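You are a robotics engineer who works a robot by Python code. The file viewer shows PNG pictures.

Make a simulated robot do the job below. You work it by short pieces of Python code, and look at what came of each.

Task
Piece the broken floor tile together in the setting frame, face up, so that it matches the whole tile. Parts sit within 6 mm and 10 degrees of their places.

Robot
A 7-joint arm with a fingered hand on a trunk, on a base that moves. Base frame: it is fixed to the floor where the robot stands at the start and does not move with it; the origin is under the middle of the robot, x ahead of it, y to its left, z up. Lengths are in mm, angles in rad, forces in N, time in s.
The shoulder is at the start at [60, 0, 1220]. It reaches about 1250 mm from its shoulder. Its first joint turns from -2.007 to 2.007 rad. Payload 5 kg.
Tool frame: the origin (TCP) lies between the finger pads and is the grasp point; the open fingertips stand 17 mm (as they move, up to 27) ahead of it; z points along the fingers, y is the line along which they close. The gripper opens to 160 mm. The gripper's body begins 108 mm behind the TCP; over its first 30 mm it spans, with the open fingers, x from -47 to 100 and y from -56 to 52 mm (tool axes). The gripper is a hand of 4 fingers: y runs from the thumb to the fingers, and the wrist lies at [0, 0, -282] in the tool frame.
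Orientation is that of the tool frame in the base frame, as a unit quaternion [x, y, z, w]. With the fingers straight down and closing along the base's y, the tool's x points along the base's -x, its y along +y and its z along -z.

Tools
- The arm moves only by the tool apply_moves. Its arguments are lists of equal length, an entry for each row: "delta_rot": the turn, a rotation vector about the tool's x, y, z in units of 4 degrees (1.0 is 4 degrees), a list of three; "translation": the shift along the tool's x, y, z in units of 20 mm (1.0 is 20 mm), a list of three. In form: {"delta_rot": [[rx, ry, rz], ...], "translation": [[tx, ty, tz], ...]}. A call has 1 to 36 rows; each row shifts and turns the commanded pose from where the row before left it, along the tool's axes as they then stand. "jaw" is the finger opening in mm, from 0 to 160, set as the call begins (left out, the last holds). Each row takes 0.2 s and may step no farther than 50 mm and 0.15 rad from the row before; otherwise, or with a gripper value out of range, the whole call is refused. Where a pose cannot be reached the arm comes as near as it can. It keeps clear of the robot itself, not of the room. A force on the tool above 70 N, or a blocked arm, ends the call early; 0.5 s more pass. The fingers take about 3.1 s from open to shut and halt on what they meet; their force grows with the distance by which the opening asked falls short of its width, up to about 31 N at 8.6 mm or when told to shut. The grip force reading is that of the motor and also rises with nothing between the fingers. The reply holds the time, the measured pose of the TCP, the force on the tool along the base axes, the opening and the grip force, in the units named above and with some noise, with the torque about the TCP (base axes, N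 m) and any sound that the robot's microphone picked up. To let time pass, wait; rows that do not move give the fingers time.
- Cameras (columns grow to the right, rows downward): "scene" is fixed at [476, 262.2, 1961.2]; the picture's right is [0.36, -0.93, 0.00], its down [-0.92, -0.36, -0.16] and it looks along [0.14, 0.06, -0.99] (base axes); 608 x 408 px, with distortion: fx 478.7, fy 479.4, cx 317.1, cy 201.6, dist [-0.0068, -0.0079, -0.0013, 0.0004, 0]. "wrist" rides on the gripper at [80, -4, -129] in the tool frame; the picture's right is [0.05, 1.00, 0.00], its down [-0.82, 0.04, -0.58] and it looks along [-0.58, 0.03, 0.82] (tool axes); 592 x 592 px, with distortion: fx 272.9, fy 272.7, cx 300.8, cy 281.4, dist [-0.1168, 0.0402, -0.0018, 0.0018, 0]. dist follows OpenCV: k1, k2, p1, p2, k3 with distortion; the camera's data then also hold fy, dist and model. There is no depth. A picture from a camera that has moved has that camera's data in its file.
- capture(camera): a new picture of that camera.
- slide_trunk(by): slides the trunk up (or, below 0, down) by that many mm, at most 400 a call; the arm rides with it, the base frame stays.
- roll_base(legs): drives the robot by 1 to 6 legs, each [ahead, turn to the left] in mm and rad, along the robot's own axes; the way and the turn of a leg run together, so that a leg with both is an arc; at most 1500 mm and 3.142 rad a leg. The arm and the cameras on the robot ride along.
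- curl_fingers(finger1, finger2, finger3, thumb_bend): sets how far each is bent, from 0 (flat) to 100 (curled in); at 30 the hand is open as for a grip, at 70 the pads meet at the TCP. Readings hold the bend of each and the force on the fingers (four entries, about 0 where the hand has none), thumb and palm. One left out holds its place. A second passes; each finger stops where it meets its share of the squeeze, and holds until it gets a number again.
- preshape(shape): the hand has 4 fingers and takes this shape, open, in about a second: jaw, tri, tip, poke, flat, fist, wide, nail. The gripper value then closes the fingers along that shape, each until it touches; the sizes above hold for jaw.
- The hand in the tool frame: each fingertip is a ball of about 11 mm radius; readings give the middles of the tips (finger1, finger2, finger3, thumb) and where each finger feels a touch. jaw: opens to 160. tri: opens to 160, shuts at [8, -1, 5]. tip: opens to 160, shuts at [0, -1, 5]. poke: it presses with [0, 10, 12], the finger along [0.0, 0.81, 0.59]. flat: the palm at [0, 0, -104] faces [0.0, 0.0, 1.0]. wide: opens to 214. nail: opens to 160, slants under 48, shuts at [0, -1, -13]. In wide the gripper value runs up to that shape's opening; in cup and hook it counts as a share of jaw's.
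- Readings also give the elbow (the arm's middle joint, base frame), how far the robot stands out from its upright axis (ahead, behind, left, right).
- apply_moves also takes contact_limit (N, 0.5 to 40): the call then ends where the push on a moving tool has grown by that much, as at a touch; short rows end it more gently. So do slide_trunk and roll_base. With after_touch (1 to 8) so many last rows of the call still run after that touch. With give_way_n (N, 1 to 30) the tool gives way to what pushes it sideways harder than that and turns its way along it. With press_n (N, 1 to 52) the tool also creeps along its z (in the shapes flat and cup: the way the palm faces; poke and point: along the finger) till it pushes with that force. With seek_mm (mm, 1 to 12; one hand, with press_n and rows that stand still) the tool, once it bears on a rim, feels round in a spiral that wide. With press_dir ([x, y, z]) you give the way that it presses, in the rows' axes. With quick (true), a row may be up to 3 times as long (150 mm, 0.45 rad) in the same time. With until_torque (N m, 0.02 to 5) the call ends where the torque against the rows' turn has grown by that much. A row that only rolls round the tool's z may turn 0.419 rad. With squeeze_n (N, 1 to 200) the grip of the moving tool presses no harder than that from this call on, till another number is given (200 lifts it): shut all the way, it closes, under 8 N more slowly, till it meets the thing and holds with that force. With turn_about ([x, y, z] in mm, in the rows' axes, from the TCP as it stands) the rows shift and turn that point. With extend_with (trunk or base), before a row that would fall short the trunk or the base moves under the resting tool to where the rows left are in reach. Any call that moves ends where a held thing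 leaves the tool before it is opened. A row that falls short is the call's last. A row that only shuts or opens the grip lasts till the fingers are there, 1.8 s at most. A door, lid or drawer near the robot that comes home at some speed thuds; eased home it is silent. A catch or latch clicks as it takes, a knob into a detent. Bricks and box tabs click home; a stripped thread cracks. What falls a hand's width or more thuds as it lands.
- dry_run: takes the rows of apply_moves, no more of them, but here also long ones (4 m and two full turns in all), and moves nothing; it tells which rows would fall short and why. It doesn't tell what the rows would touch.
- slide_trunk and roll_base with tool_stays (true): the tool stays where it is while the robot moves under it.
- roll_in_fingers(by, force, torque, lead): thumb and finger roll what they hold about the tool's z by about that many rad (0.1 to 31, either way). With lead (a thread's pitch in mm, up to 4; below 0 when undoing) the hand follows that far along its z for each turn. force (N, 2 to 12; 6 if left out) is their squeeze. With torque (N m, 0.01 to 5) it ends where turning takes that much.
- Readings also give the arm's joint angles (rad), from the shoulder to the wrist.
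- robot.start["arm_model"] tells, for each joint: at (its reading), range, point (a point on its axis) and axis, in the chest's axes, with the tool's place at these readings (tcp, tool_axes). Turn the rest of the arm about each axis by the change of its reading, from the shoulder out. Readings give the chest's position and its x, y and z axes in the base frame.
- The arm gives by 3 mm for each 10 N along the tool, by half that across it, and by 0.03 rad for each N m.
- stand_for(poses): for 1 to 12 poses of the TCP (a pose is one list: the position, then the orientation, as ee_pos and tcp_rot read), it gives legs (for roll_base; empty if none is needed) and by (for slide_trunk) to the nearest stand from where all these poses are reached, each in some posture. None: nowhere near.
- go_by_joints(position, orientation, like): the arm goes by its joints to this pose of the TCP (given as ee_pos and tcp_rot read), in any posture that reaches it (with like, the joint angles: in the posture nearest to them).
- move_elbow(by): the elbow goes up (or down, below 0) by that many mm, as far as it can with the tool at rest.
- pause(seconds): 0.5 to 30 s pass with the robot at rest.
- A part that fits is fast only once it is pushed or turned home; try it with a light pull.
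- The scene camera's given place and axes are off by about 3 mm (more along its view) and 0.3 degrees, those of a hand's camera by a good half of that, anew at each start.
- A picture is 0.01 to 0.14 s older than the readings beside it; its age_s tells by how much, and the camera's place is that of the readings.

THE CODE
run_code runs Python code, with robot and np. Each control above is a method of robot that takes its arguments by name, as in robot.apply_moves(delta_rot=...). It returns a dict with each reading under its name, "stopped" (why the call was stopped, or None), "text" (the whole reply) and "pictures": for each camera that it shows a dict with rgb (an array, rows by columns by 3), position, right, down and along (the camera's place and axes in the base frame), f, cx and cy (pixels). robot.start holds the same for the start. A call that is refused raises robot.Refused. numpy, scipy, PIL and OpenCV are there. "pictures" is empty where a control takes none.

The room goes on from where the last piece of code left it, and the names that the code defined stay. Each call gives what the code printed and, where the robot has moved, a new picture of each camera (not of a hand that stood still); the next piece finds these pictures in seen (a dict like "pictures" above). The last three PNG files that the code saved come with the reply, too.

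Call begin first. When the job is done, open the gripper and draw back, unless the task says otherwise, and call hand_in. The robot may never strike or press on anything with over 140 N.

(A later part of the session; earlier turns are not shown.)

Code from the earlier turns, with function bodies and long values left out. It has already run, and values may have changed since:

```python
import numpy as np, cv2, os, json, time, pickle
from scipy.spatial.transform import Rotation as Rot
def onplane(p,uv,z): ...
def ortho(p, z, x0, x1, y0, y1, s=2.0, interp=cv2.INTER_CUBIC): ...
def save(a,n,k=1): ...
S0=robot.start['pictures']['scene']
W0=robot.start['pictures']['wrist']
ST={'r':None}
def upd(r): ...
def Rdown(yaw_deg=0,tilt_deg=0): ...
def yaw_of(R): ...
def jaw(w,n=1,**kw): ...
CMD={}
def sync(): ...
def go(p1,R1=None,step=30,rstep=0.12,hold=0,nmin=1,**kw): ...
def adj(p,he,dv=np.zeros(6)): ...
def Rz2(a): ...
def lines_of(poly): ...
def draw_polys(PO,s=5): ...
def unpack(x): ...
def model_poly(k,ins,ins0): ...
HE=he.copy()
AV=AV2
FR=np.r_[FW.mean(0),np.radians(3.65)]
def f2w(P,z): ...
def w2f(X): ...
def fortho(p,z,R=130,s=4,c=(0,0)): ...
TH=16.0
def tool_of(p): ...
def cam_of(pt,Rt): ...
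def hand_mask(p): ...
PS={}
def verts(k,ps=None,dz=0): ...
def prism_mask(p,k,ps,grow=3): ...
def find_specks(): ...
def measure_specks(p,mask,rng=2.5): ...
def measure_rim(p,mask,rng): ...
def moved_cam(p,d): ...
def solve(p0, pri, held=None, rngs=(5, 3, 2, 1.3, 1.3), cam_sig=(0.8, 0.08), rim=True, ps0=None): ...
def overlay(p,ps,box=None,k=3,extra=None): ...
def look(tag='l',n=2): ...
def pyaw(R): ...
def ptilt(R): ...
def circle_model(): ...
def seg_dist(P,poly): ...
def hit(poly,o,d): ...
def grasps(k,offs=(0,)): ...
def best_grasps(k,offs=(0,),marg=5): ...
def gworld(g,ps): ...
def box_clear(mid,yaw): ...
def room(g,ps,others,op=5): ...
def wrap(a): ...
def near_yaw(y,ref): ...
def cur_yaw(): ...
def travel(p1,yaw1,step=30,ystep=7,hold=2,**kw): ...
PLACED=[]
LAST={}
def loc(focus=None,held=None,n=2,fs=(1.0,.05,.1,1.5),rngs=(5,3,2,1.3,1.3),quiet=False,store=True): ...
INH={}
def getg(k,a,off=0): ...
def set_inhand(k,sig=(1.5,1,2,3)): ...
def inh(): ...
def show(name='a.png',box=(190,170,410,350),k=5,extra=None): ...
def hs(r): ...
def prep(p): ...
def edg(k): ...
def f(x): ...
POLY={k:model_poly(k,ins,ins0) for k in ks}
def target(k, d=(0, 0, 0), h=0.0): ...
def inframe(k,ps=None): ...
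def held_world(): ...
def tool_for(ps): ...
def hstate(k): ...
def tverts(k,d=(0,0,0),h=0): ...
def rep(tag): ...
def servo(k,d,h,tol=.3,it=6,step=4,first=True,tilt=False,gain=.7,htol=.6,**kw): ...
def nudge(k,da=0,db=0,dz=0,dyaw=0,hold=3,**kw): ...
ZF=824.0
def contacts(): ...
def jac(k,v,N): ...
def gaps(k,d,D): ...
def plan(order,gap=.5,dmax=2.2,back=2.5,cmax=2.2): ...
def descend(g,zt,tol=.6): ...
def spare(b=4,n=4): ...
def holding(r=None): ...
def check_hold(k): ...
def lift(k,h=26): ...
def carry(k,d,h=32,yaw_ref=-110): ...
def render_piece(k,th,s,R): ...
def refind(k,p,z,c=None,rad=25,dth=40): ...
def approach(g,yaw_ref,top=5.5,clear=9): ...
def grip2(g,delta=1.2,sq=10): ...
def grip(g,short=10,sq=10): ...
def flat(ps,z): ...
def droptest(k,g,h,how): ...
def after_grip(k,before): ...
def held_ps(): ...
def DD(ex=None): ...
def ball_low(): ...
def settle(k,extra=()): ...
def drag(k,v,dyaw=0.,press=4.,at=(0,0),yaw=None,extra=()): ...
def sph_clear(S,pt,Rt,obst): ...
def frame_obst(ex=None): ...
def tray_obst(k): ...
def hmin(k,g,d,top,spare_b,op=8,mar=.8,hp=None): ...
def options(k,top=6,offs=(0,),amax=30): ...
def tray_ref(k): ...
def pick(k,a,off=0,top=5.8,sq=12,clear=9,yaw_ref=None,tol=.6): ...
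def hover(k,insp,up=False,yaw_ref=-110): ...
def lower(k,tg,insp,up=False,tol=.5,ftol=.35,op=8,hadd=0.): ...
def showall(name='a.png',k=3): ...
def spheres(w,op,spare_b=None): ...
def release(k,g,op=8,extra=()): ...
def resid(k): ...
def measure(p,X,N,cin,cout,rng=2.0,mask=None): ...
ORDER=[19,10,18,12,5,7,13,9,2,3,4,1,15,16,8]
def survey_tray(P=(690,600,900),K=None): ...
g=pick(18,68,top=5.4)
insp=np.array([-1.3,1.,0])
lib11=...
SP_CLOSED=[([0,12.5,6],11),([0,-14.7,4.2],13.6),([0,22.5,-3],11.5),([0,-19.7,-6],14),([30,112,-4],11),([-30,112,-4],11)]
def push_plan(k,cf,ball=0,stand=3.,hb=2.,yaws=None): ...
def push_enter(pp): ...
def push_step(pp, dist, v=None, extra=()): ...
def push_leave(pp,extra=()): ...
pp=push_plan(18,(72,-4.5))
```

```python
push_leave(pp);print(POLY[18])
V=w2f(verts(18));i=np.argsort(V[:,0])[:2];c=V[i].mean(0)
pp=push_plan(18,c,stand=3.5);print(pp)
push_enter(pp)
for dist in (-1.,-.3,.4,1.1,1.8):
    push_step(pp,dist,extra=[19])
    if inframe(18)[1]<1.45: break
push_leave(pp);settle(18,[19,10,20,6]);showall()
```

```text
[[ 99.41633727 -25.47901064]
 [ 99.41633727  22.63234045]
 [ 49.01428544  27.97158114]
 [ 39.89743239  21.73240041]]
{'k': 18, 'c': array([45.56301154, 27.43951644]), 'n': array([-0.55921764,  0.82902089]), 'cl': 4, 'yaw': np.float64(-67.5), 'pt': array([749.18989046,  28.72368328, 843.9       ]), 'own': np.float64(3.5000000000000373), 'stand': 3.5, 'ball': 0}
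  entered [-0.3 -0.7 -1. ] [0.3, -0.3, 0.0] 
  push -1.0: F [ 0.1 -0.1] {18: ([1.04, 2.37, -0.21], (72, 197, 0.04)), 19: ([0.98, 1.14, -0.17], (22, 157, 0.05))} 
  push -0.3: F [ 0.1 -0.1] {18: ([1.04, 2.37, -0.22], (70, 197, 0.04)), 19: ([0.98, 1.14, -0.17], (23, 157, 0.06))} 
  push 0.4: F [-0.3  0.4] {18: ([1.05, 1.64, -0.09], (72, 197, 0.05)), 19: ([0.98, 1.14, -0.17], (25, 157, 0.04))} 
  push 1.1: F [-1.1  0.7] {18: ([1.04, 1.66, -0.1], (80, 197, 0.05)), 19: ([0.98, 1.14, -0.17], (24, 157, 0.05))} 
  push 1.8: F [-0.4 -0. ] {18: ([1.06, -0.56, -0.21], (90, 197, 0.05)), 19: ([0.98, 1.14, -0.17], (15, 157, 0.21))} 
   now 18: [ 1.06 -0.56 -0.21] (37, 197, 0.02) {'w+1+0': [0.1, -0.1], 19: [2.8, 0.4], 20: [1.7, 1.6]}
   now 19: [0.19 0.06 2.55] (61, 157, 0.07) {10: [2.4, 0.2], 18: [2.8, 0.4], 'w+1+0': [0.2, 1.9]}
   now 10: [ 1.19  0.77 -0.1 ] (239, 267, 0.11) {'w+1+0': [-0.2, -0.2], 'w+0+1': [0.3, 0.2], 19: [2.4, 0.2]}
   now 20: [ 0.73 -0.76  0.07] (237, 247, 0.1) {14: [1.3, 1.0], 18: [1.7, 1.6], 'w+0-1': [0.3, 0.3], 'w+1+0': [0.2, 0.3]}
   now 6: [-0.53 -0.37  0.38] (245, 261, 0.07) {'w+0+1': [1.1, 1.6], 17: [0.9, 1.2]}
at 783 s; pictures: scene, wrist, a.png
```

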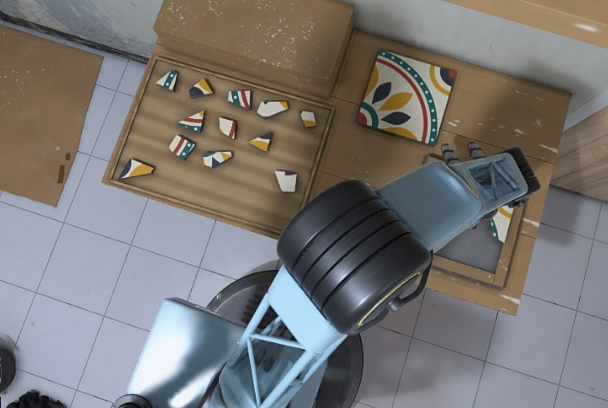

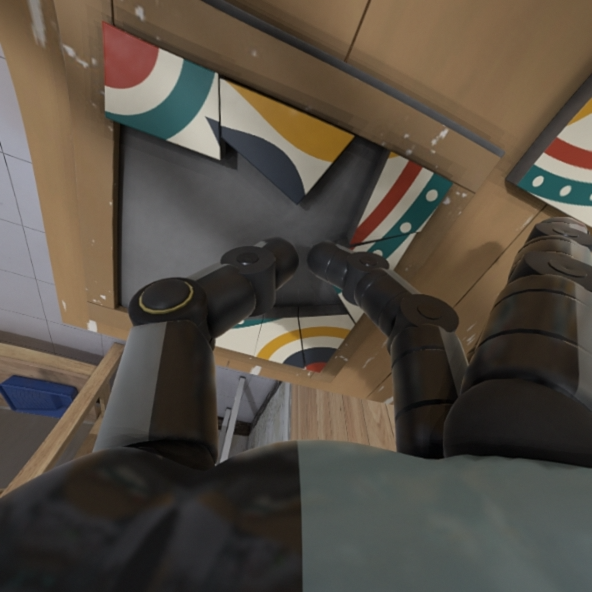

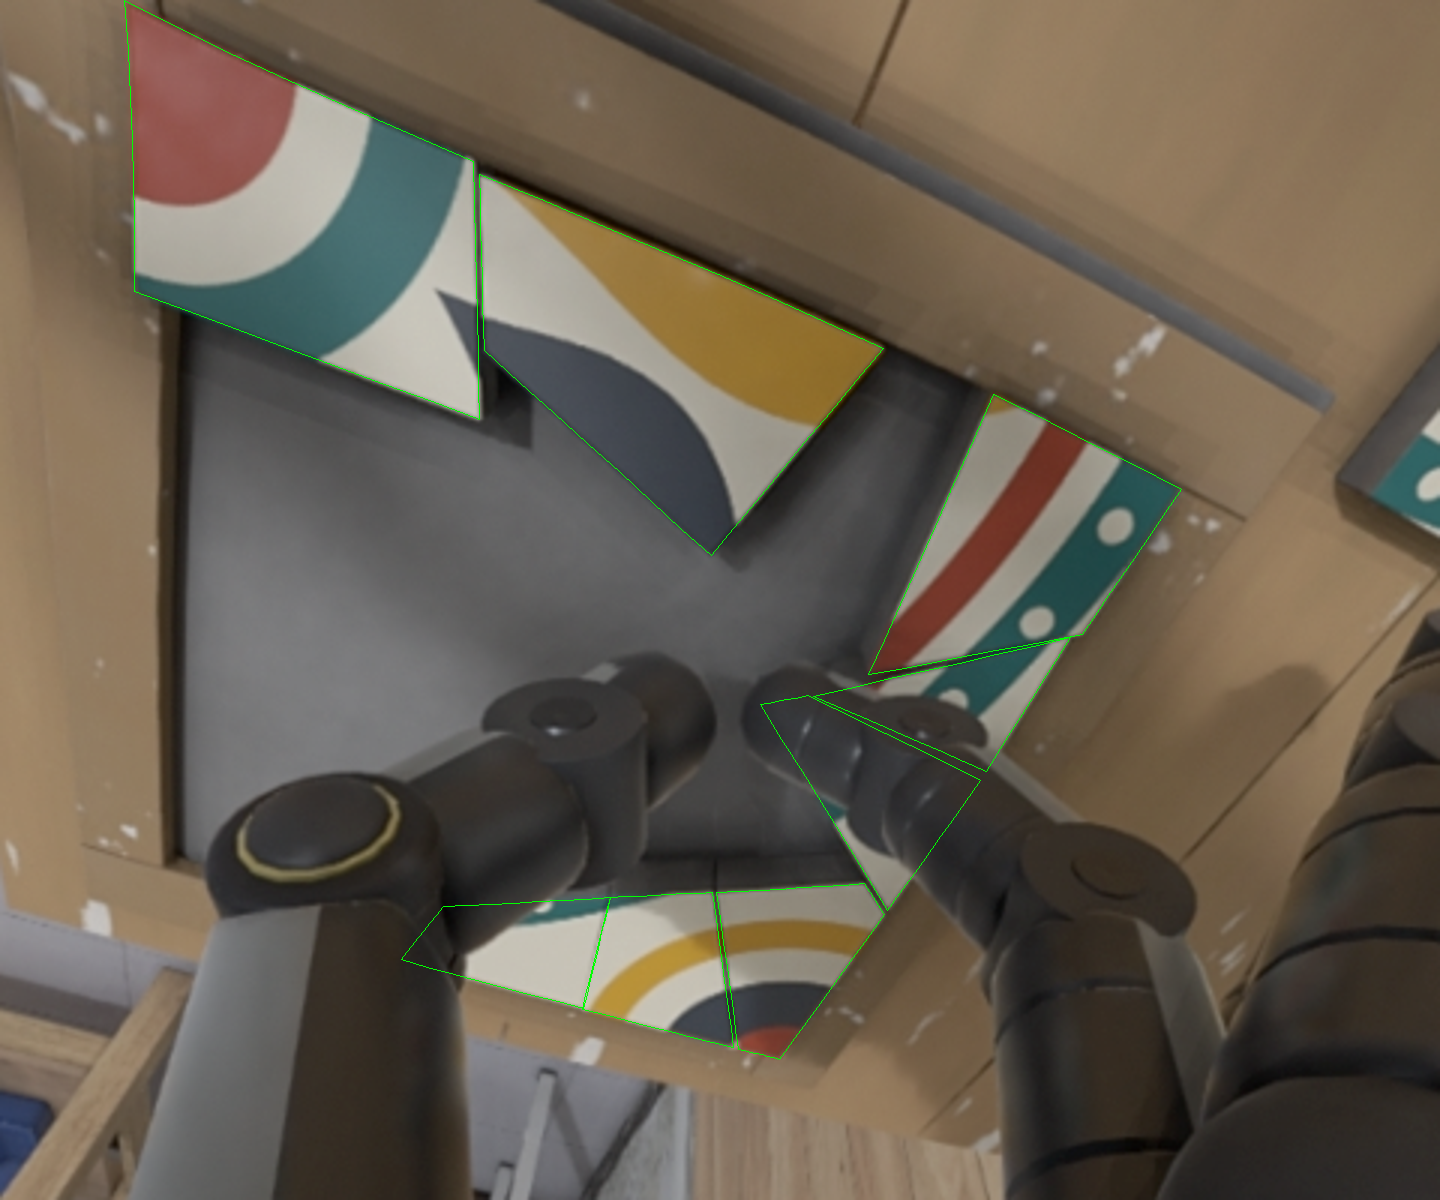

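```python
def survey_frame(views=(((760,-10,895),0),((690,-10,895),-180)),fs=(1.,.03,.05,1.5),n=2,pics=True):
    go(CMD['p']*[1,1,0]+[0,0,max(CMD['p'][2],895)]);acc={k:[] for k in PLACED};ims=[]
    for P,yw in views:
        travel(P,yw,jaw=150.,hold=3)
        if ST['r']['opening']<140: jaw(150,3)
        loc(list(PLACED),fs=fs,rngs=(6,4,3,2,1.3,1.3),quiet=True,store=False,n=n)
        for i,k in enumerate(LAST['K']):
            inf=LAST['info'].get(k,(0,1))
            if inf[0]>.3*inf[1]: acc[k].append(np.r_[inframe(k,LAST['ps'][k]),1/(LAST['sd'][6+6*i]**2+LAST['sd'][7+6*i]**2),1/LAST['sd'][11+6*i]**2])
        ims.append(fortho(LAST['p'],ZF+TH,112,4))
    for k in PLACED:
        if not acc[k]: print(k,'unseen');continue
        a=np.array(acc[k]);m=np.r_[np.average(a[:,:2],0,a[:,3]),np.average(a[:,2],0,a[:,4])];PS[k]=target(k,m)
        print('%d: %s spread %s n%d'%(k,m.round(2),np.ptp(a[:,:3],axis=0).round(2),len(a)),end=' | ')
    print()
    if pics: save(np.hstack(ims[:2]),'a.png')
survey_frame((((690,-10,895),-180),((770,-10,895),0)))
PL=plan(ORDER)
for k,v in PL.items(): print(k,v[0].round(1),v[1].round(1),round(v[2],2))
```

```text
20: [ 0.9  -0.8   0.24] spread [0.03 0.1  0.21] n2 | 14: [ 0.79 -0.37 -0.26] spread [0.05 0.09 0.09] n2 | 11: [2.15 0.18 0.01] spread [0.12 0.08 0.01] n2 | 17: [-0.58  1.1  -0.18] spread [0.07 0.02 0.11] n2 | 6: [-0.55 -0.31  0.35] spread [0.01 0.06 0.01] n2 | 19: [ 0.41 -0.01  2.92] spread [0.1  0.11 0.09] n2 | 10: [ 1.18  0.77 -0.07] spread [0.11 0.12 0.05] n2 | 18: [ 1.1  -0.64 -0.09] spread [0.01 0.23 0.18] n2 | 
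12 [-0.1 -0.6 -0. ] [ 1.2  1.2 -0. ] 2.2
5 [-0.9 -1.1 -0. ] [ 1.2  0.3 -0. ] 2.2
7 [ 0.6 -1.4 -0. ] [-0.1  0.2 -0. ] 2.2
13 [-0.8  1.7 -0. ] [ 1.2  0.2 -0. ] 2.2
9 [-0.8  1.7 -0. ] [-0.5  1.  -0. ] 2.2
2 [-0.4  0.2 -0. ] [ 1.2  0.  -0. ] 2.2
3 [ 0.1 -0.3 -0. ] [ 0.5  1.2 -0. ] 2.2
4 [ 0.9 -0.4 -0. ] [-0.1 -0.8 -0. ] 1.86
1 [ 0.6 -0.2 -0. ] [ 0.2 -0.4 -0. ] 1.71
15 [-0.5 -1.2 -0. ] [ 0.4  0.4 -0. ] 2.08
16 [-0.1 -0.1 -0. ] [ 0.3 -1.2 -0. ] 1.71
8 [-0. -0. -0.] [ 0.2 -0.3 -0. ] 1.75
at 797 s; pictures: scene, wrist, a.png
```

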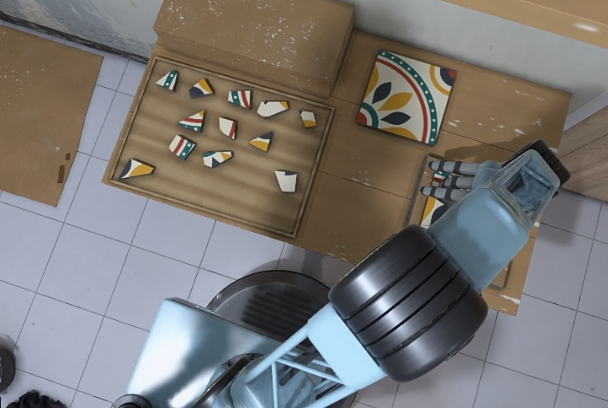

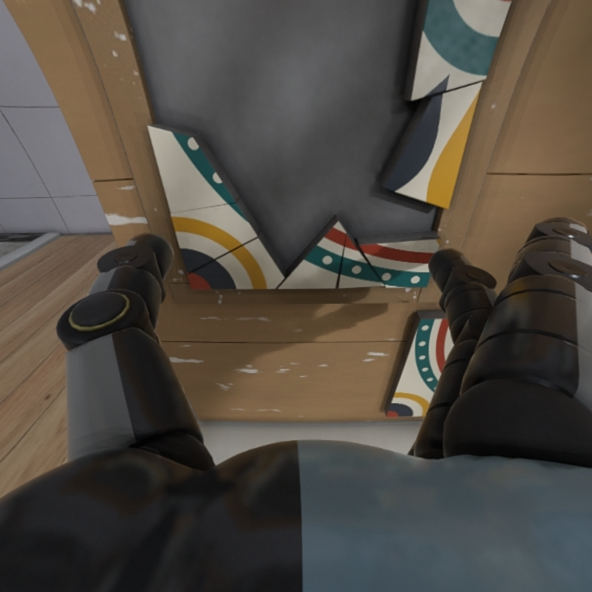

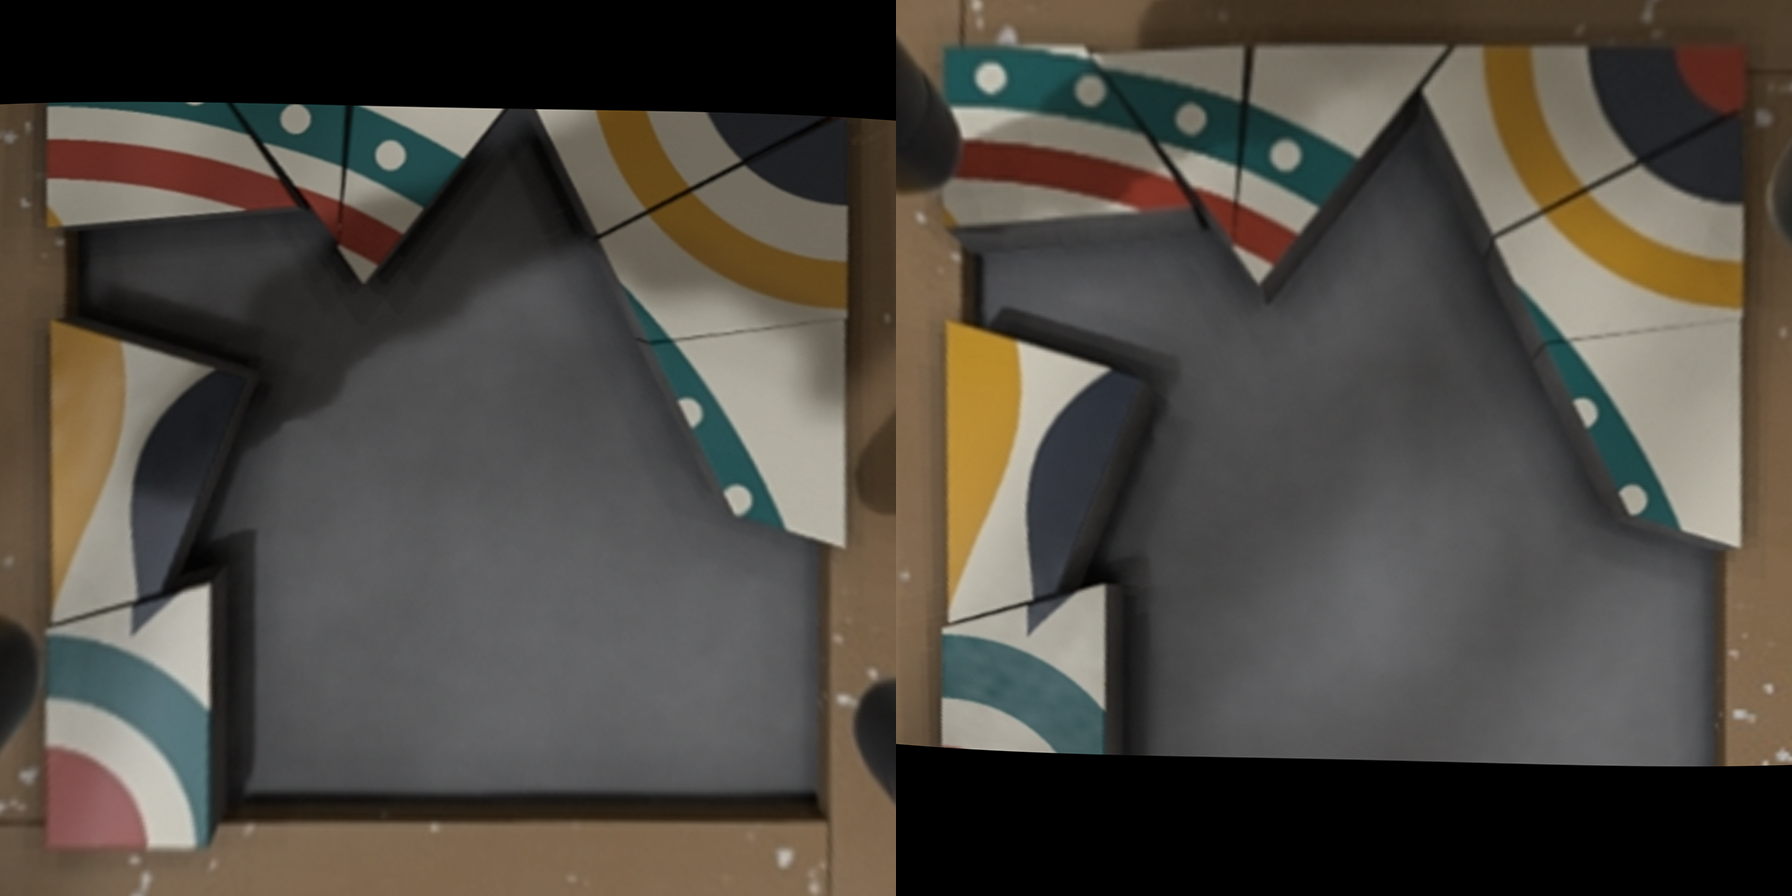

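```python
def lower(k,tg,insp,up=False,tol=.5,ftol=.4,op=8,hadd=0.,it=5):
    g=INH['g'];sb=12 if up else 27
    servo(k,insp,18.5,tol=tol,first=False,htol=1.2);check_hold(k)
    h=hmin(k,g,tg,0,sb,op,hp=1,mar=.6)+hadd;h0=max(h,hmin(k,g,insp,0,sb,-4.6,hp=1,mar=.6));print('  lowering to h',h0,h,'gaps',gaps(k,inframe(k,held_world()),DD(k)))
    r=servo(k,insp,h0+.2,it=1,step=2,contact_limit=2.5);check_hold(k)
    if r['stopped']: raise RuntimeError('touched while lowering')
    r=servo(k,tg,h,it=it,tol=ftol,first=False,htol=.8,contact_limit=3);check_hold(k)
    print('  ready: gaps',gaps(k,inframe(k,held_world()),DD(k)),'low',ball_low())
g=pick(12,92,top=6)
tg=np.array([-.8,-.8,0]);insp=np.array([1.,1.,0])
hover(12,insp,up=True);lower(12,tg,insp,up=True);showall()
```

```text
loc tool [646.3  699.23 847.59] err [ 1.67  1.91 -0.1 ] [ 0.13 -0.12 -0.36] sd [0.15 0.21 0.14] {12: (252, 265, 0.11)}
  at grip: err(tool) [-0.36 -0.12 -0.54] [ 0.11 -0.08  0.06] it 2 [-0.1, 0.0, 0.0]
  grip open 46.1 gf 12.1 bend [23.0, 59.0, 24.0, 58.0] ff [0.0, 9.5, 0.1, 0.1, 9.0, 0.0] tips [[30.2, 99.6, 3.3], [0.6, 32.0, 6.1], [-29.9, 99.0, 2.8], [0.3, -35.4, 3.8]]
  on tray: bias -0.24 shift [-0.23 -1.3  -0.  ] turn -0.09 tilt [-0.34 -0.21] inhand [-0.08 -1.98  6.46] (215, 265, 0.1)
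  lifted: z 849.9 tilt [-0.6  -0.26] inhand [-0.06 -2.04  6.48] -> [-0.1  -2.04  6.55] F [-0.19, 0.06, -0.92] (216, 265, 0.09) [0.0, 9.6, 0.0, 0.0, 9.0, 0.0] [23.0, 60.0, 24.0, 58.0]
  spare [6.0, 60.0, 4.0, 58.0] [0.0, 9.7, 0.0, 0.0, 8.8, 0.0]
Traceback (most recent call last):
  File "code74", line 12, in <module>
    hover(12,insp,up=True);lower(12,tg,insp,up=True);showall()
    ~~~~~^^^^^^^^^^^^^^^^^
  File "code45", line 20, in carry
    travel([pt[0],pt[1],930],yw,step=24,ystep=6)
    ~~~~~~^^^^^^^^^^^^^^^^^^^^^^^^^^^^^^^^^^^^^^
RuntimeError: stopped: time_s: 827.6
ee_pos: [648.0, 184.2, 929.9]
tcp_rot: [0.002, 1.0, -0.001, 0.0]
force: [0.3, -0.1, -0.7]
wrist_torque: [0.01, 0.01, 0.01]
opening: 135.0
gripper_force: 0.0
shape: fingers
bend: [4.0, 69.0, 4.0, 61.0]
finger forces: [0.0, 0.1, 0.0, 0.0, 0.1, 0.0]
fingertips: [[30.4, 121.6, -11.5], [0.1, 14.7, 1.6], [-30.0, 121.7, -13.7], [0.1, -24.8, 1.5]]
joint angles: [0.148, 0.227, -0.155, 2.314, 0.054, 0.602, -1.89]
elbow: [364.6, 282.3, 1568.6]
joints allow a turn about the tool's z of: [5.934, -1.222]
trunk travel left (down, up): [-446.0, 544.0]
robot x, y, heading: [148.5, 302.8, 0.022]
stands out: [557.0, 310.0, 350.0, 350.0]
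chest position: [153.9, 303.6, 1090.4]
chest axes: [[0.9997, 0.0225, -0.0003], [-0.0225, 0.9997, 0.0008], [0.0003, -0.0008, 1.0]]
stopped in row 28: the held thing left the tool; the commanded pose is now the measured one
at 828 s; pictures: scene, wrist
```

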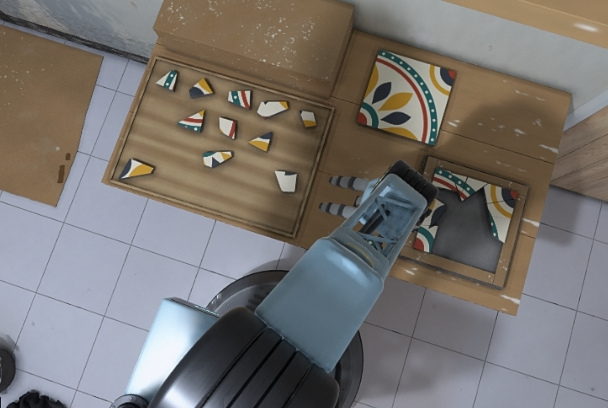

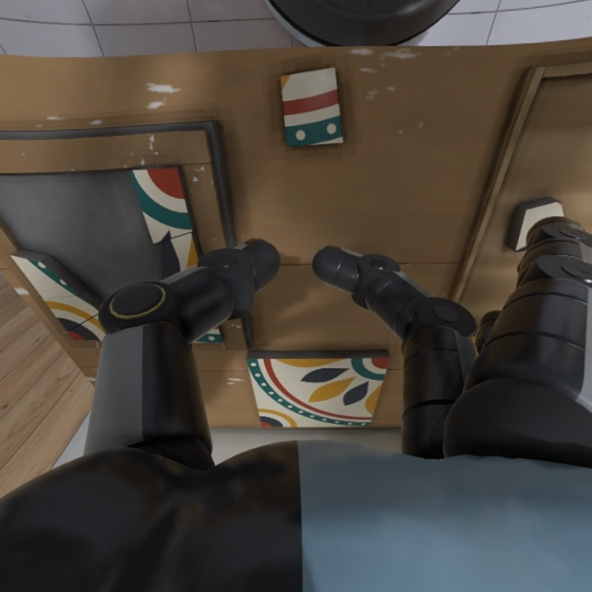

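```python
sync();r=upd(robot.preshape(shape='tip'));r=jaw(100,3)
ZB=816.9
p=look();c=onplane(p,[[311,107]],ZB)[0];print(c)
PS[12]=(c,Rot.identity());refind(12,p,ZB,rad=10,dth=180)
travel([c[0]+50,c[1],880],0);p=look()
p2,ps,info,x,sd,K=solve(p,{12:(3,1,1,4),17:(.1,.05,.05,.1),6:(.1,.05,.05,.1)},rngs=(7,5,3,2,1.3,1.3));print(ps[12][0],ptilt(ps[12][1]),pyaw(ps[12][1]),info)
overlay(p2,ps,(150,40,450,300),4).save('a.png')
```

```text
[577.51065131 187.69913336 816.9       ]
  refind 12 score 0.91 shift [1. 2.] turn 96.0
[578.15532241 189.68353991 816.60936365] [0.52321153 0.31805888] 96.80412319115844 {12: (250, 265, 0.12), 17: (84, 260, 0.15), 6: (38, 261, 0.1), 'spk': (8, 8, 0.04), 'rim': (8, 31, 0.74)}
at 831 s; pictures: scene, wrist, a.png
```

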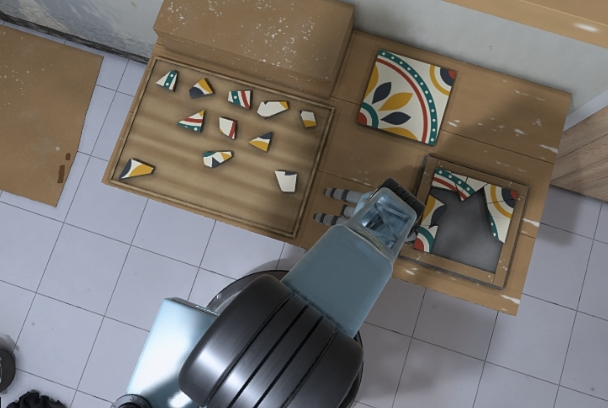

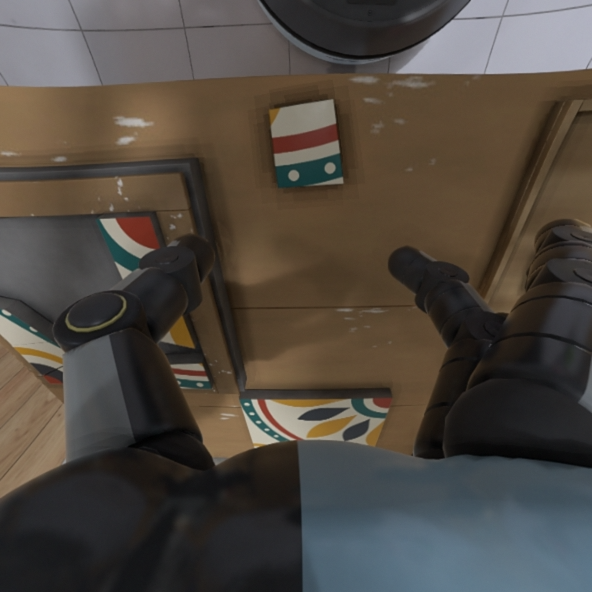

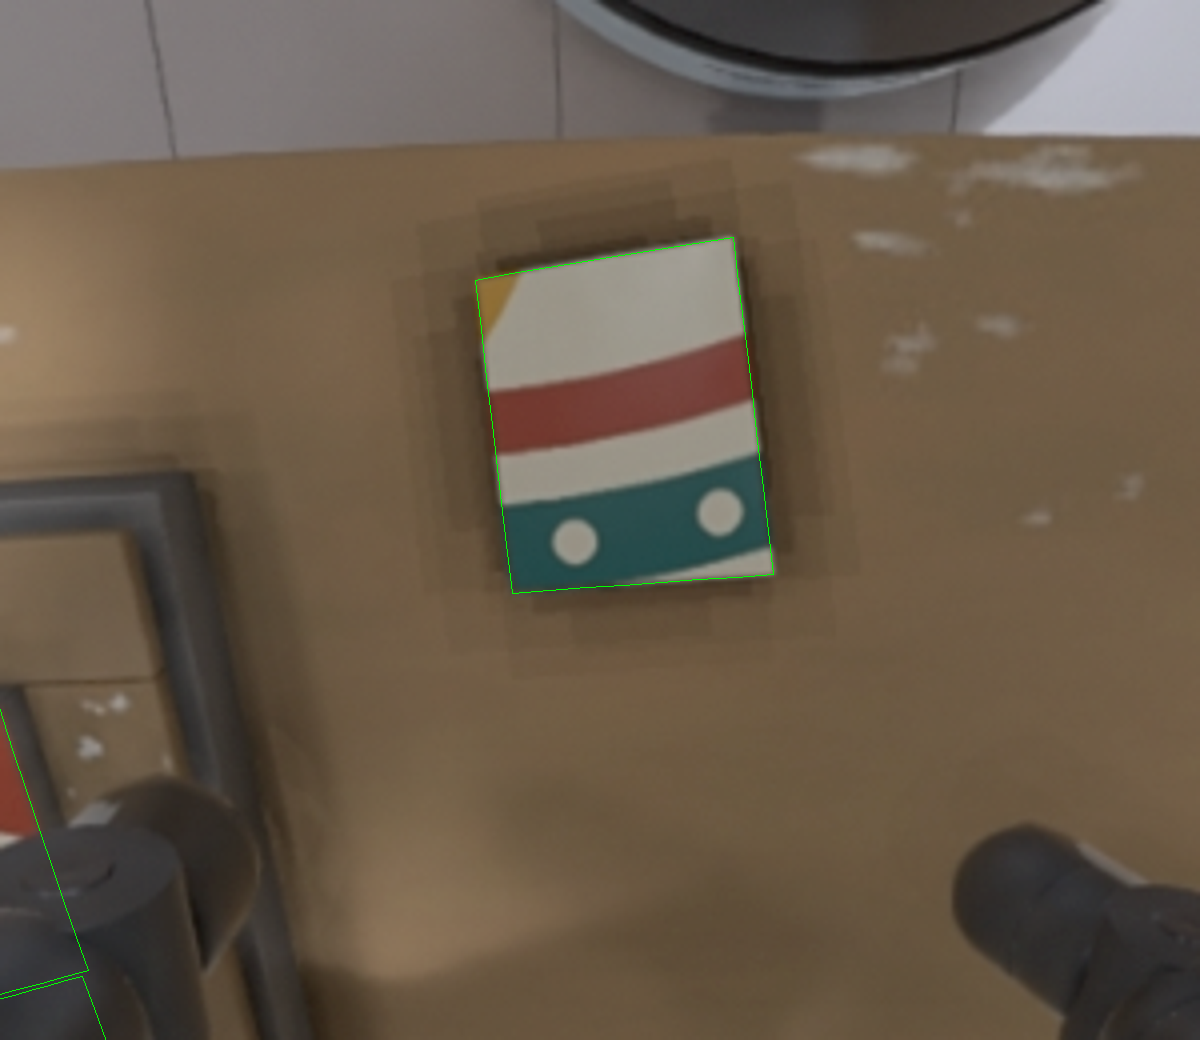

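```python
ZC=880.
def carry(k,d,h=26,yaw_ref=-110):
    def chk(r):
        if r['stopped'] or not holding(): raise RuntimeError(r['text'])
        loc(held=k,quiet=True,n=1,rngs=(7,5,3,2,1.3,1.3));check_hold(k)
        if held_ps()[0][2]>INH['zref']+1.2: raise RuntimeError('slipping: '+inh())
    p=CMD['p'].copy();pt,Rt=tool_for(target(k,d,h));yw=near_yaw(yaw_of(Rt),yaw_ref);y0=cur_yaw()
    if p[1]>330:
        x1=float(np.clip(p[0],680,725));z1=max(p[2],862.)
        if abs(p[0]-x1)>1: chk(travel([x1,p[1],z1],y0,step=12,hold=1))
        chk(travel([715,300,ZC-6],yw,step=17,ystep=5,hold=1));chk(travel([715,230,ZC],yw,step=14,hold=1))
    else:
        chk(travel([p[0],p[1],ZC-12],y0,step=8,hold=1));chk(travel([700,230,ZC],yw,step=12,ystep=5,hold=1))
    chk(travel([pt[0],pt[1],ZC],yw,step=15));print('  ',hstate(k),ST['r']['joint angles'])
    servo(k,d,h,it=1,step=6);check_hold(k)
def hover(k,insp,up=False,yaw_ref=-110):
    carry(k,insp,yaw_ref=yaw_ref);servo(k,insp,20,it=1,tilt=True);check_hold(k)
    if up: r=spare();print('  spare',r['bend'],r['finger forces']);loc(held=k,quiet=True,n=1);check_hold(k)
PS[12]=flat(ps[12],816.8)
g=pick(12,272,top=4.3,yaw_ref=-80);print(INH['zref']);show()
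```

```text
loc tool [578.38 188.46 838.11] err [ 0.73 -0.71  0.01] [ 0.2   0.06 -0.29] sd [0.31 0.35 0.29] {12: (241, 265, 0.11), 'spk': (5, 5, 0.05)}
  at grip: err(tool) [ 0.44 -0.08  0.38] [0.16 0.   0.27] it 3 [0.1, 0.3, -1.0]
  grip open 46.1 gf 11.8 bend [27.0, 59.0, 24.0, 59.0] ff [0.0, 11.1, 0.0, 0.0, 11.1, 0.1] tips [[29.7, 94.9, 3.6], [-0.4, 32.8, 6.2], [-29.8, 97.7, 3.8], [0.2, -34.9, 4.0]]
  on tray: bias -0.53 shift [ 0.15 -0.13  0.  ] turn -0.06 tilt [0.13 0.61] inhand [-0.08  0.72  3.67] (209, 265, 0.11)
  lifted: z 844.9 tilt [0.13 0.45] inhand [-0.09  0.72  3.71] -> [-0.04  0.72  3.63] F [-0.07, 0.21, -0.55] (222, 265, 0.13) [0.1, 11.0, 0.1, 0.0, 11.1, 0.0] [27.0, 59.0, 27.0, 59.0]
3.66846798863579
at 849 s; pictures: scene, wrist, a.png
```

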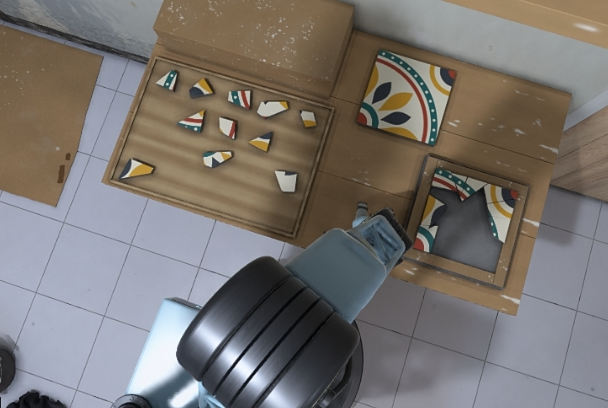

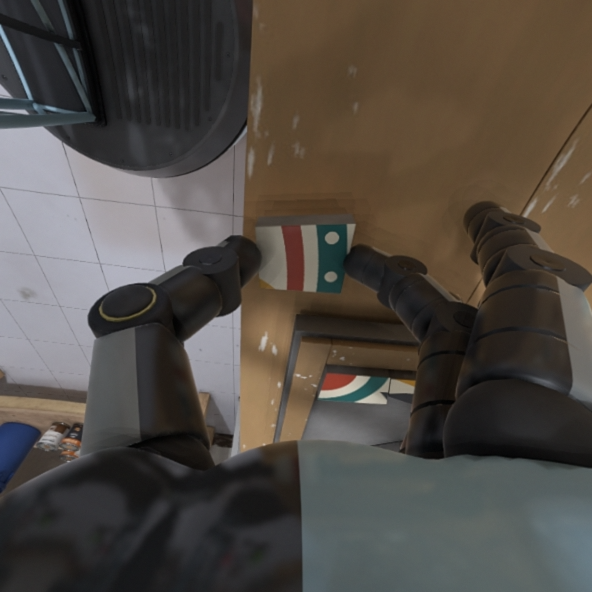

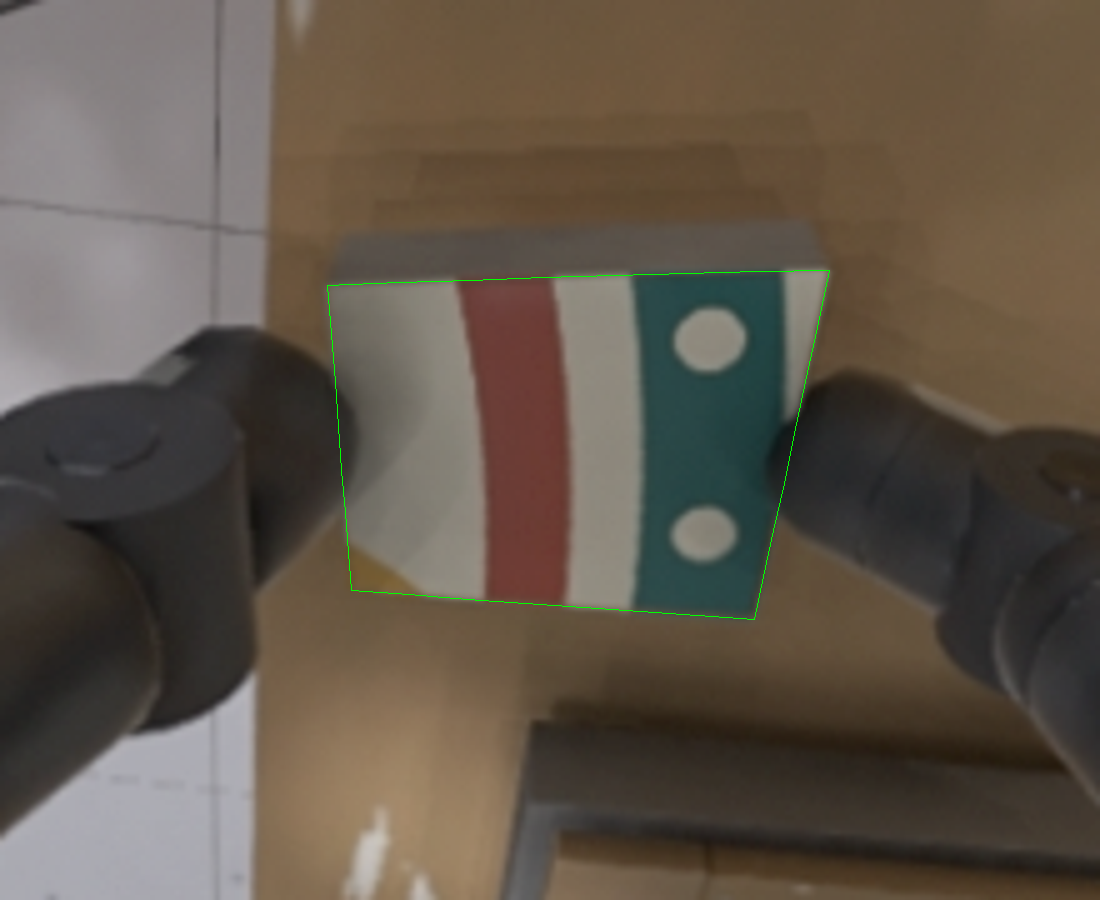

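```python
tg=np.array([-.7,-.7,0]);insp=np.array([1.,1.,0])
hover(12,insp);lower(12,tg,insp);showall()
```

```text
held 12: d [-0.19  1.54  0.18] h 35.08 tilt [0.49 0.05] inhand [-0.03  0.73  3.75] [0.216, 0.606, -0.674, 2.005, 0.571, 0.717, 0.239]
   held 12: d [0.4  0.69 0.14] h 26.02 tilt [0.62 0.11] inhand [-0.07  0.74  3.81] F [0.03, 0.1, -0.8] 
   held 12: d [ 2.41  1.01 -0.33] h 21.11 tilt [0.03 0.01] inhand [-0.03  0.73  3.73] F [-0.19, -0.16, -0.66] 
   held 12: d [1.38 1.62 0.2 ] h 18.85 tilt [-0.05  0.04] inhand [-0.01  0.73  3.7 ] F [0.22, 0.61, -0.73] 
   held 12: d [1.58 0.76 0.16] h 18.40 tilt [-0.1   0.04] inhand [-0.01  0.73  3.72] F [0.34, -0.06, -0.98] 
   held 12: d [0.52 1.16 0.15] h 17.87 tilt [0.04 0.01] inhand [-0.03  0.74  3.75] F [-0.35, -0.26, -0.88] 
  lowering to h 4.75 4.75 gaps {'w-1+0': [1.5, 1.6], 'w+0-1': [2.1, 2.2]}
   held 12: d [-0.42  0.9   0.14] h 5.68 tilt [0.15 0.04] inhand [-0.04  0.73  3.77] F [0.2, 0.16, -1.11] 
   held 12: d [-1.01 -0.35  0.18] h 5.33 tilt [-0.11  0.1 ] inhand [0.   0.72 3.69] F [0.08, 0.01, -0.74] 
  ready: gaps {'w-1+0': [-0.1, 0.1], 'w+0-1': [0.6, 0.7]} low [7.0, 7.9, 11.2, 8.4]
at 870 s; pictures: scene, wrist, a.png
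```

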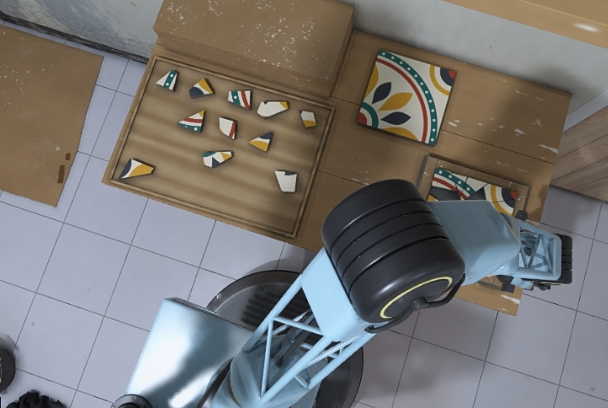

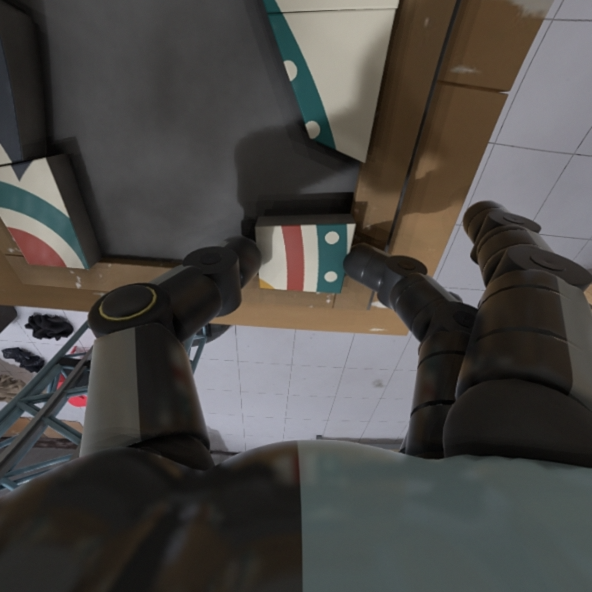

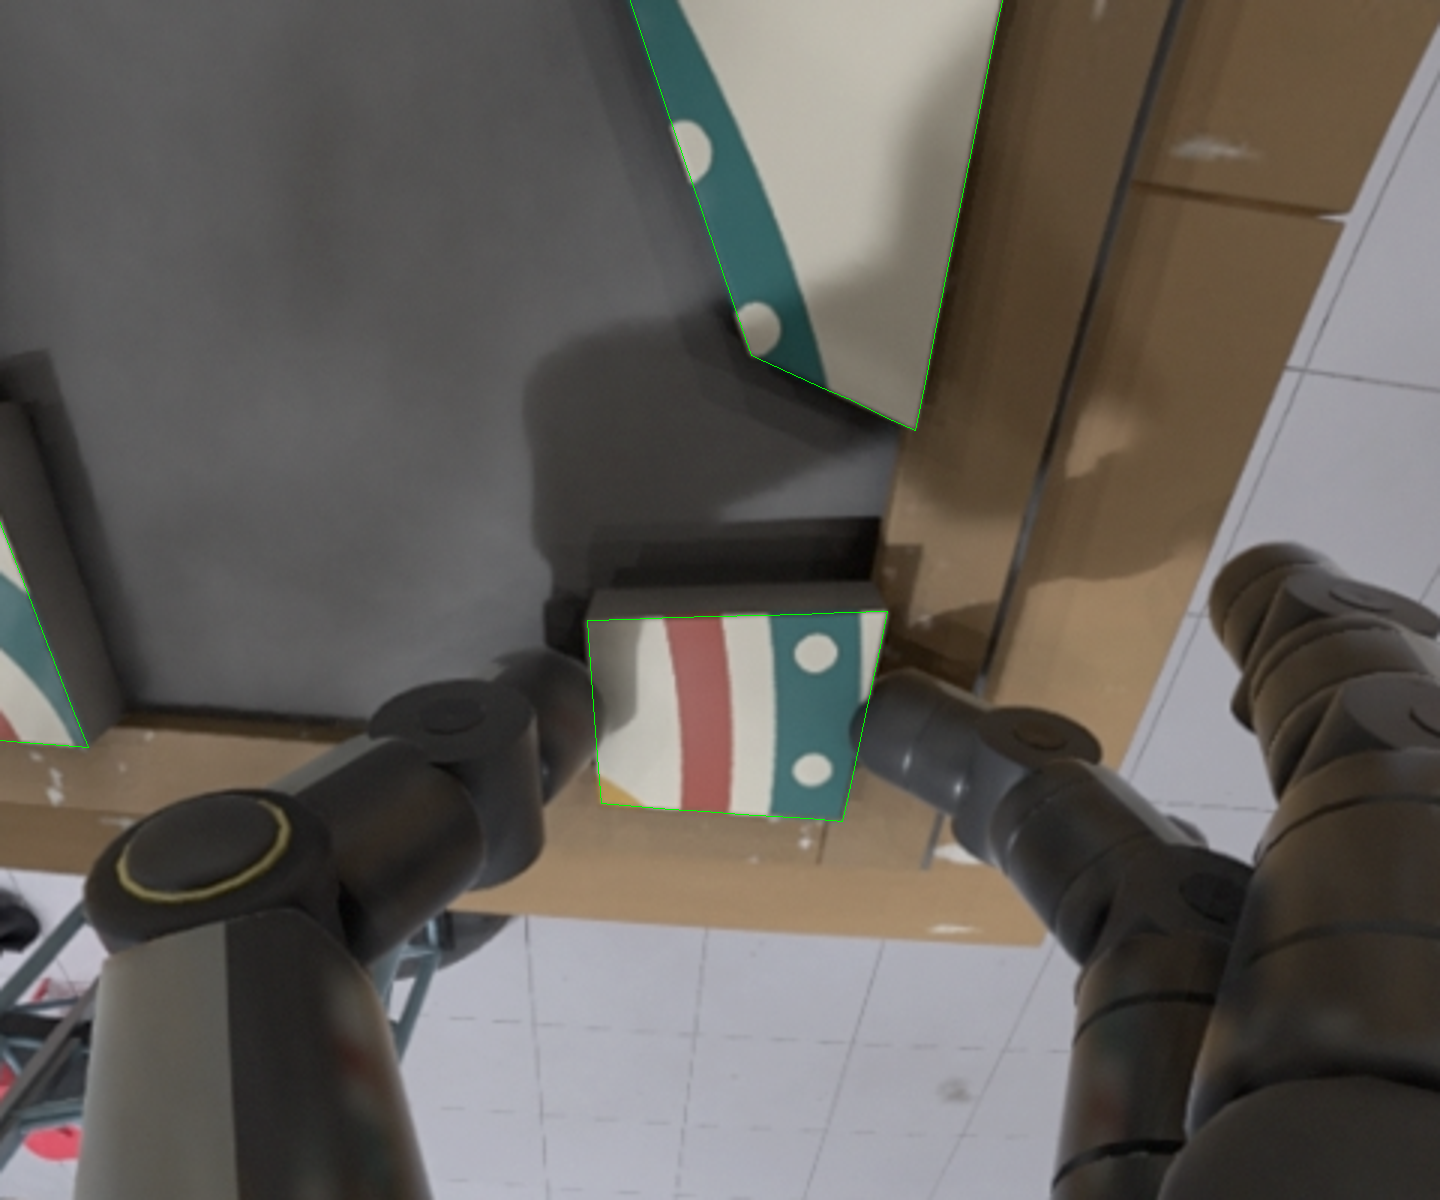

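```python
release(12,g)
for k in (5,7,13,9,2,3,4,1): options(k,top=4.5)
pb_=AV[20];pt_=AV[9]
save(np.hstack([ortho(S0,893,860,1100,370,900,2),ortho(adj(W0,HE),893,860,1100,370,900,2)]),'a.png')
```

```text
released 12 at [-1.01 -0.35  0.18] h 5.3 -> [-0.53 -0.46  0.18] (243, 265, 0.13) (free fit h -0.44 tilt [ 0.1 -0.1]) gaps {'w-1+0': [0.4, 0.6], 'w+0-1': [0.5, 0.6]}
5 a97 off0 ang3 w30 m11 yaw39->11 | room 30.0 spare -4.9 box 38 | h(spare down) 14.2 h(up) 14.2
5 a277 off0 ang3 w30 m11 yaw-141->-169 | room 28.4 spare 99.0 box 5 | h(spare down) 13.5 h(up) 13.5
5 a349 off0 ang11 w38 m6 yaw-68->-97 | room 40.8 spare 45.4 box -37 | h(spare down) 12.5 h(up) 5.5
5 a169 off0 ang11 w38 m6 yaw111->83 | room 38.5 spare 14.1 box -18 | h(spare down) 8.2 h(up) 8.2
7 a140 off0 ang24 w36 m17 yaw-66->53 | room 14.6 spare -11.0 box 38 | h(spare down) 14.2 h(up) 14.2
7 a320 off0 ang24 w36 m17 yaw116->-126 | room 16.2 spare -11.0 box 80 | h(spare down) 13.5 h(up) 13.5
7 a190 off0 ang27 w39 m12 yaw-14->105 | room 15.4 spare -11.0 box 91 | h(spare down) 12.5 h(up) 3.5
7 a10 off0 ang27 w39 m12 yaw165->-77 | room 15.2 spare -11.0 box 99 | h(spare down) 12.5 h(up) 0.5
13 a12 off0 ang12 w70 m6 yaw-145->-76 | room 17.7 spare -3.9 box 99 | h(spare down) 12.5 h(up) 9.0
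13 a192 off0 ang12 w70 m6 yaw35->105 | room 18.3 spare 40.1 box 99 | h(spare down) 11.8 h(up) 11.8
13 a104 off0 ang14 w32 m14 yaw-52->18 | room 23.1 spare -11.0 box 99 | h(spare down) 13.5 h(up) 13.5
13 a284 off0 ang14 w32 m14 yaw127->-163 | room 23.0 spare 88.5 box 99 | h(spare down) 14.2 h(up) 14.2
9 a93 off0 ang25 w32 m14 yaw161->6 | room 31.1 spare -11.0 box 99 | h(spare down) 9.2 h(up) 9.2
9 a273 off0 ang25 w32 m14 yaw-17->-173 | room 30.4 spare -11.0 box 81 | h(spare down) 12.5 h(up) 12.2
9 a41 off0 ang27 w33 m13 yaw111->-44 | room 14.6 spare 4.6 box 75 | h(spare down) 12.0 h(up) 3.5
9 a221 off0 ang27 w33 m13 yaw-71->134 | room 12.7 spare -11.0 box 34 | h(spare down) 12.5 h(up) 3.2
2 a169 off0 ang11 w50 m8 yaw-137->83 | room 11.9 spare 2.4 box -27 | h(spare down) 4.5 h(up) 4.5
2 a349 off0 ang11 w50 m8 yaw43->-97 | room 12.0 spare 5.6 box 14 | h(spare down) 9.8 h(up) 5.2
2 a84 off0 ang16 w34 m20 yaw138->-2 | room 7.7 spare -6.5 box 9 | h(spare down) 12.5 h(up) 0.5
2 a264 off0 ang16 w34 m20 yaw-43->177 | room 8.6 spare 10.6 box -35 | h(spare down) 12.5 h(up) 1.8
3 a272 off0 ang2 w54 m8 yaw18->-174 | room 1.1 spare -11.0 box 42 | h(spare down) 4.5 h(up) 4.5
3 a92 off0 ang2 w54 m8 yaw-162->6 | room 0.0 spare -11.0 box 9 | h(spare down) 5.2 h(up) 5.2
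3 a355 off0 ang12 w36 m21 yaw102->-91 | room 9.4 spare -9.0 box -19 | h(spare down) 14.2 h(up) 14.2
3 a175 off0 ang12 w36 m21 yaw-79->88 | room 11.0 spare 81.3 box -57 | h(spare down) 14.2 h(up) 14.2
4 a174 off0 ang11 w34 m22 yaw-57->88 | room 11.8 spare 31.7 box -56 | h(spare down) 14.2 h(up) 14.2
4 a354 off0 ang11 w34 m22 yaw123->-93 | room 10.4 spare -11.0 box -13 | h(spare down) 14.2 h(up) 14.2
4 a79 off0 ang27 w73 m5 yaw-154->-10 | room -7.5 spare -11.0 box -11 | h(spare down) 4.8 h(up) 4.8
4 a259 off0 ang27 w73 m5 yaw26->171 | room -4.0 spare -11.0 box 25 | h(spare down) 11.0 h(up) 6.8
1 a45 off0 ang8 w46 m7 yaw80->-42 | room 50.0 spare 37.2 box -11 | h(spare down) 13.5 h(up) 13.5
1 a225 off0 ang8 w46 m7 yaw-99->139 | room 52.3 spare 52.3 box -48 | h(spare down) 14.2 h(up) 14.2
1 a137 off0 ang21 w34 m18 yaw172->50 | room 6.2 spare -11.0 box 52 | h(spare down) 14.2 h(up) 14.2
1 a317 off0 ang21 w34 m18 yaw-7->-129 | room 8.1 spare 99.0 box 29 | h(spare down) 13.5 h(up) 13.5
at 873 s; pictures: scene, wrist
```

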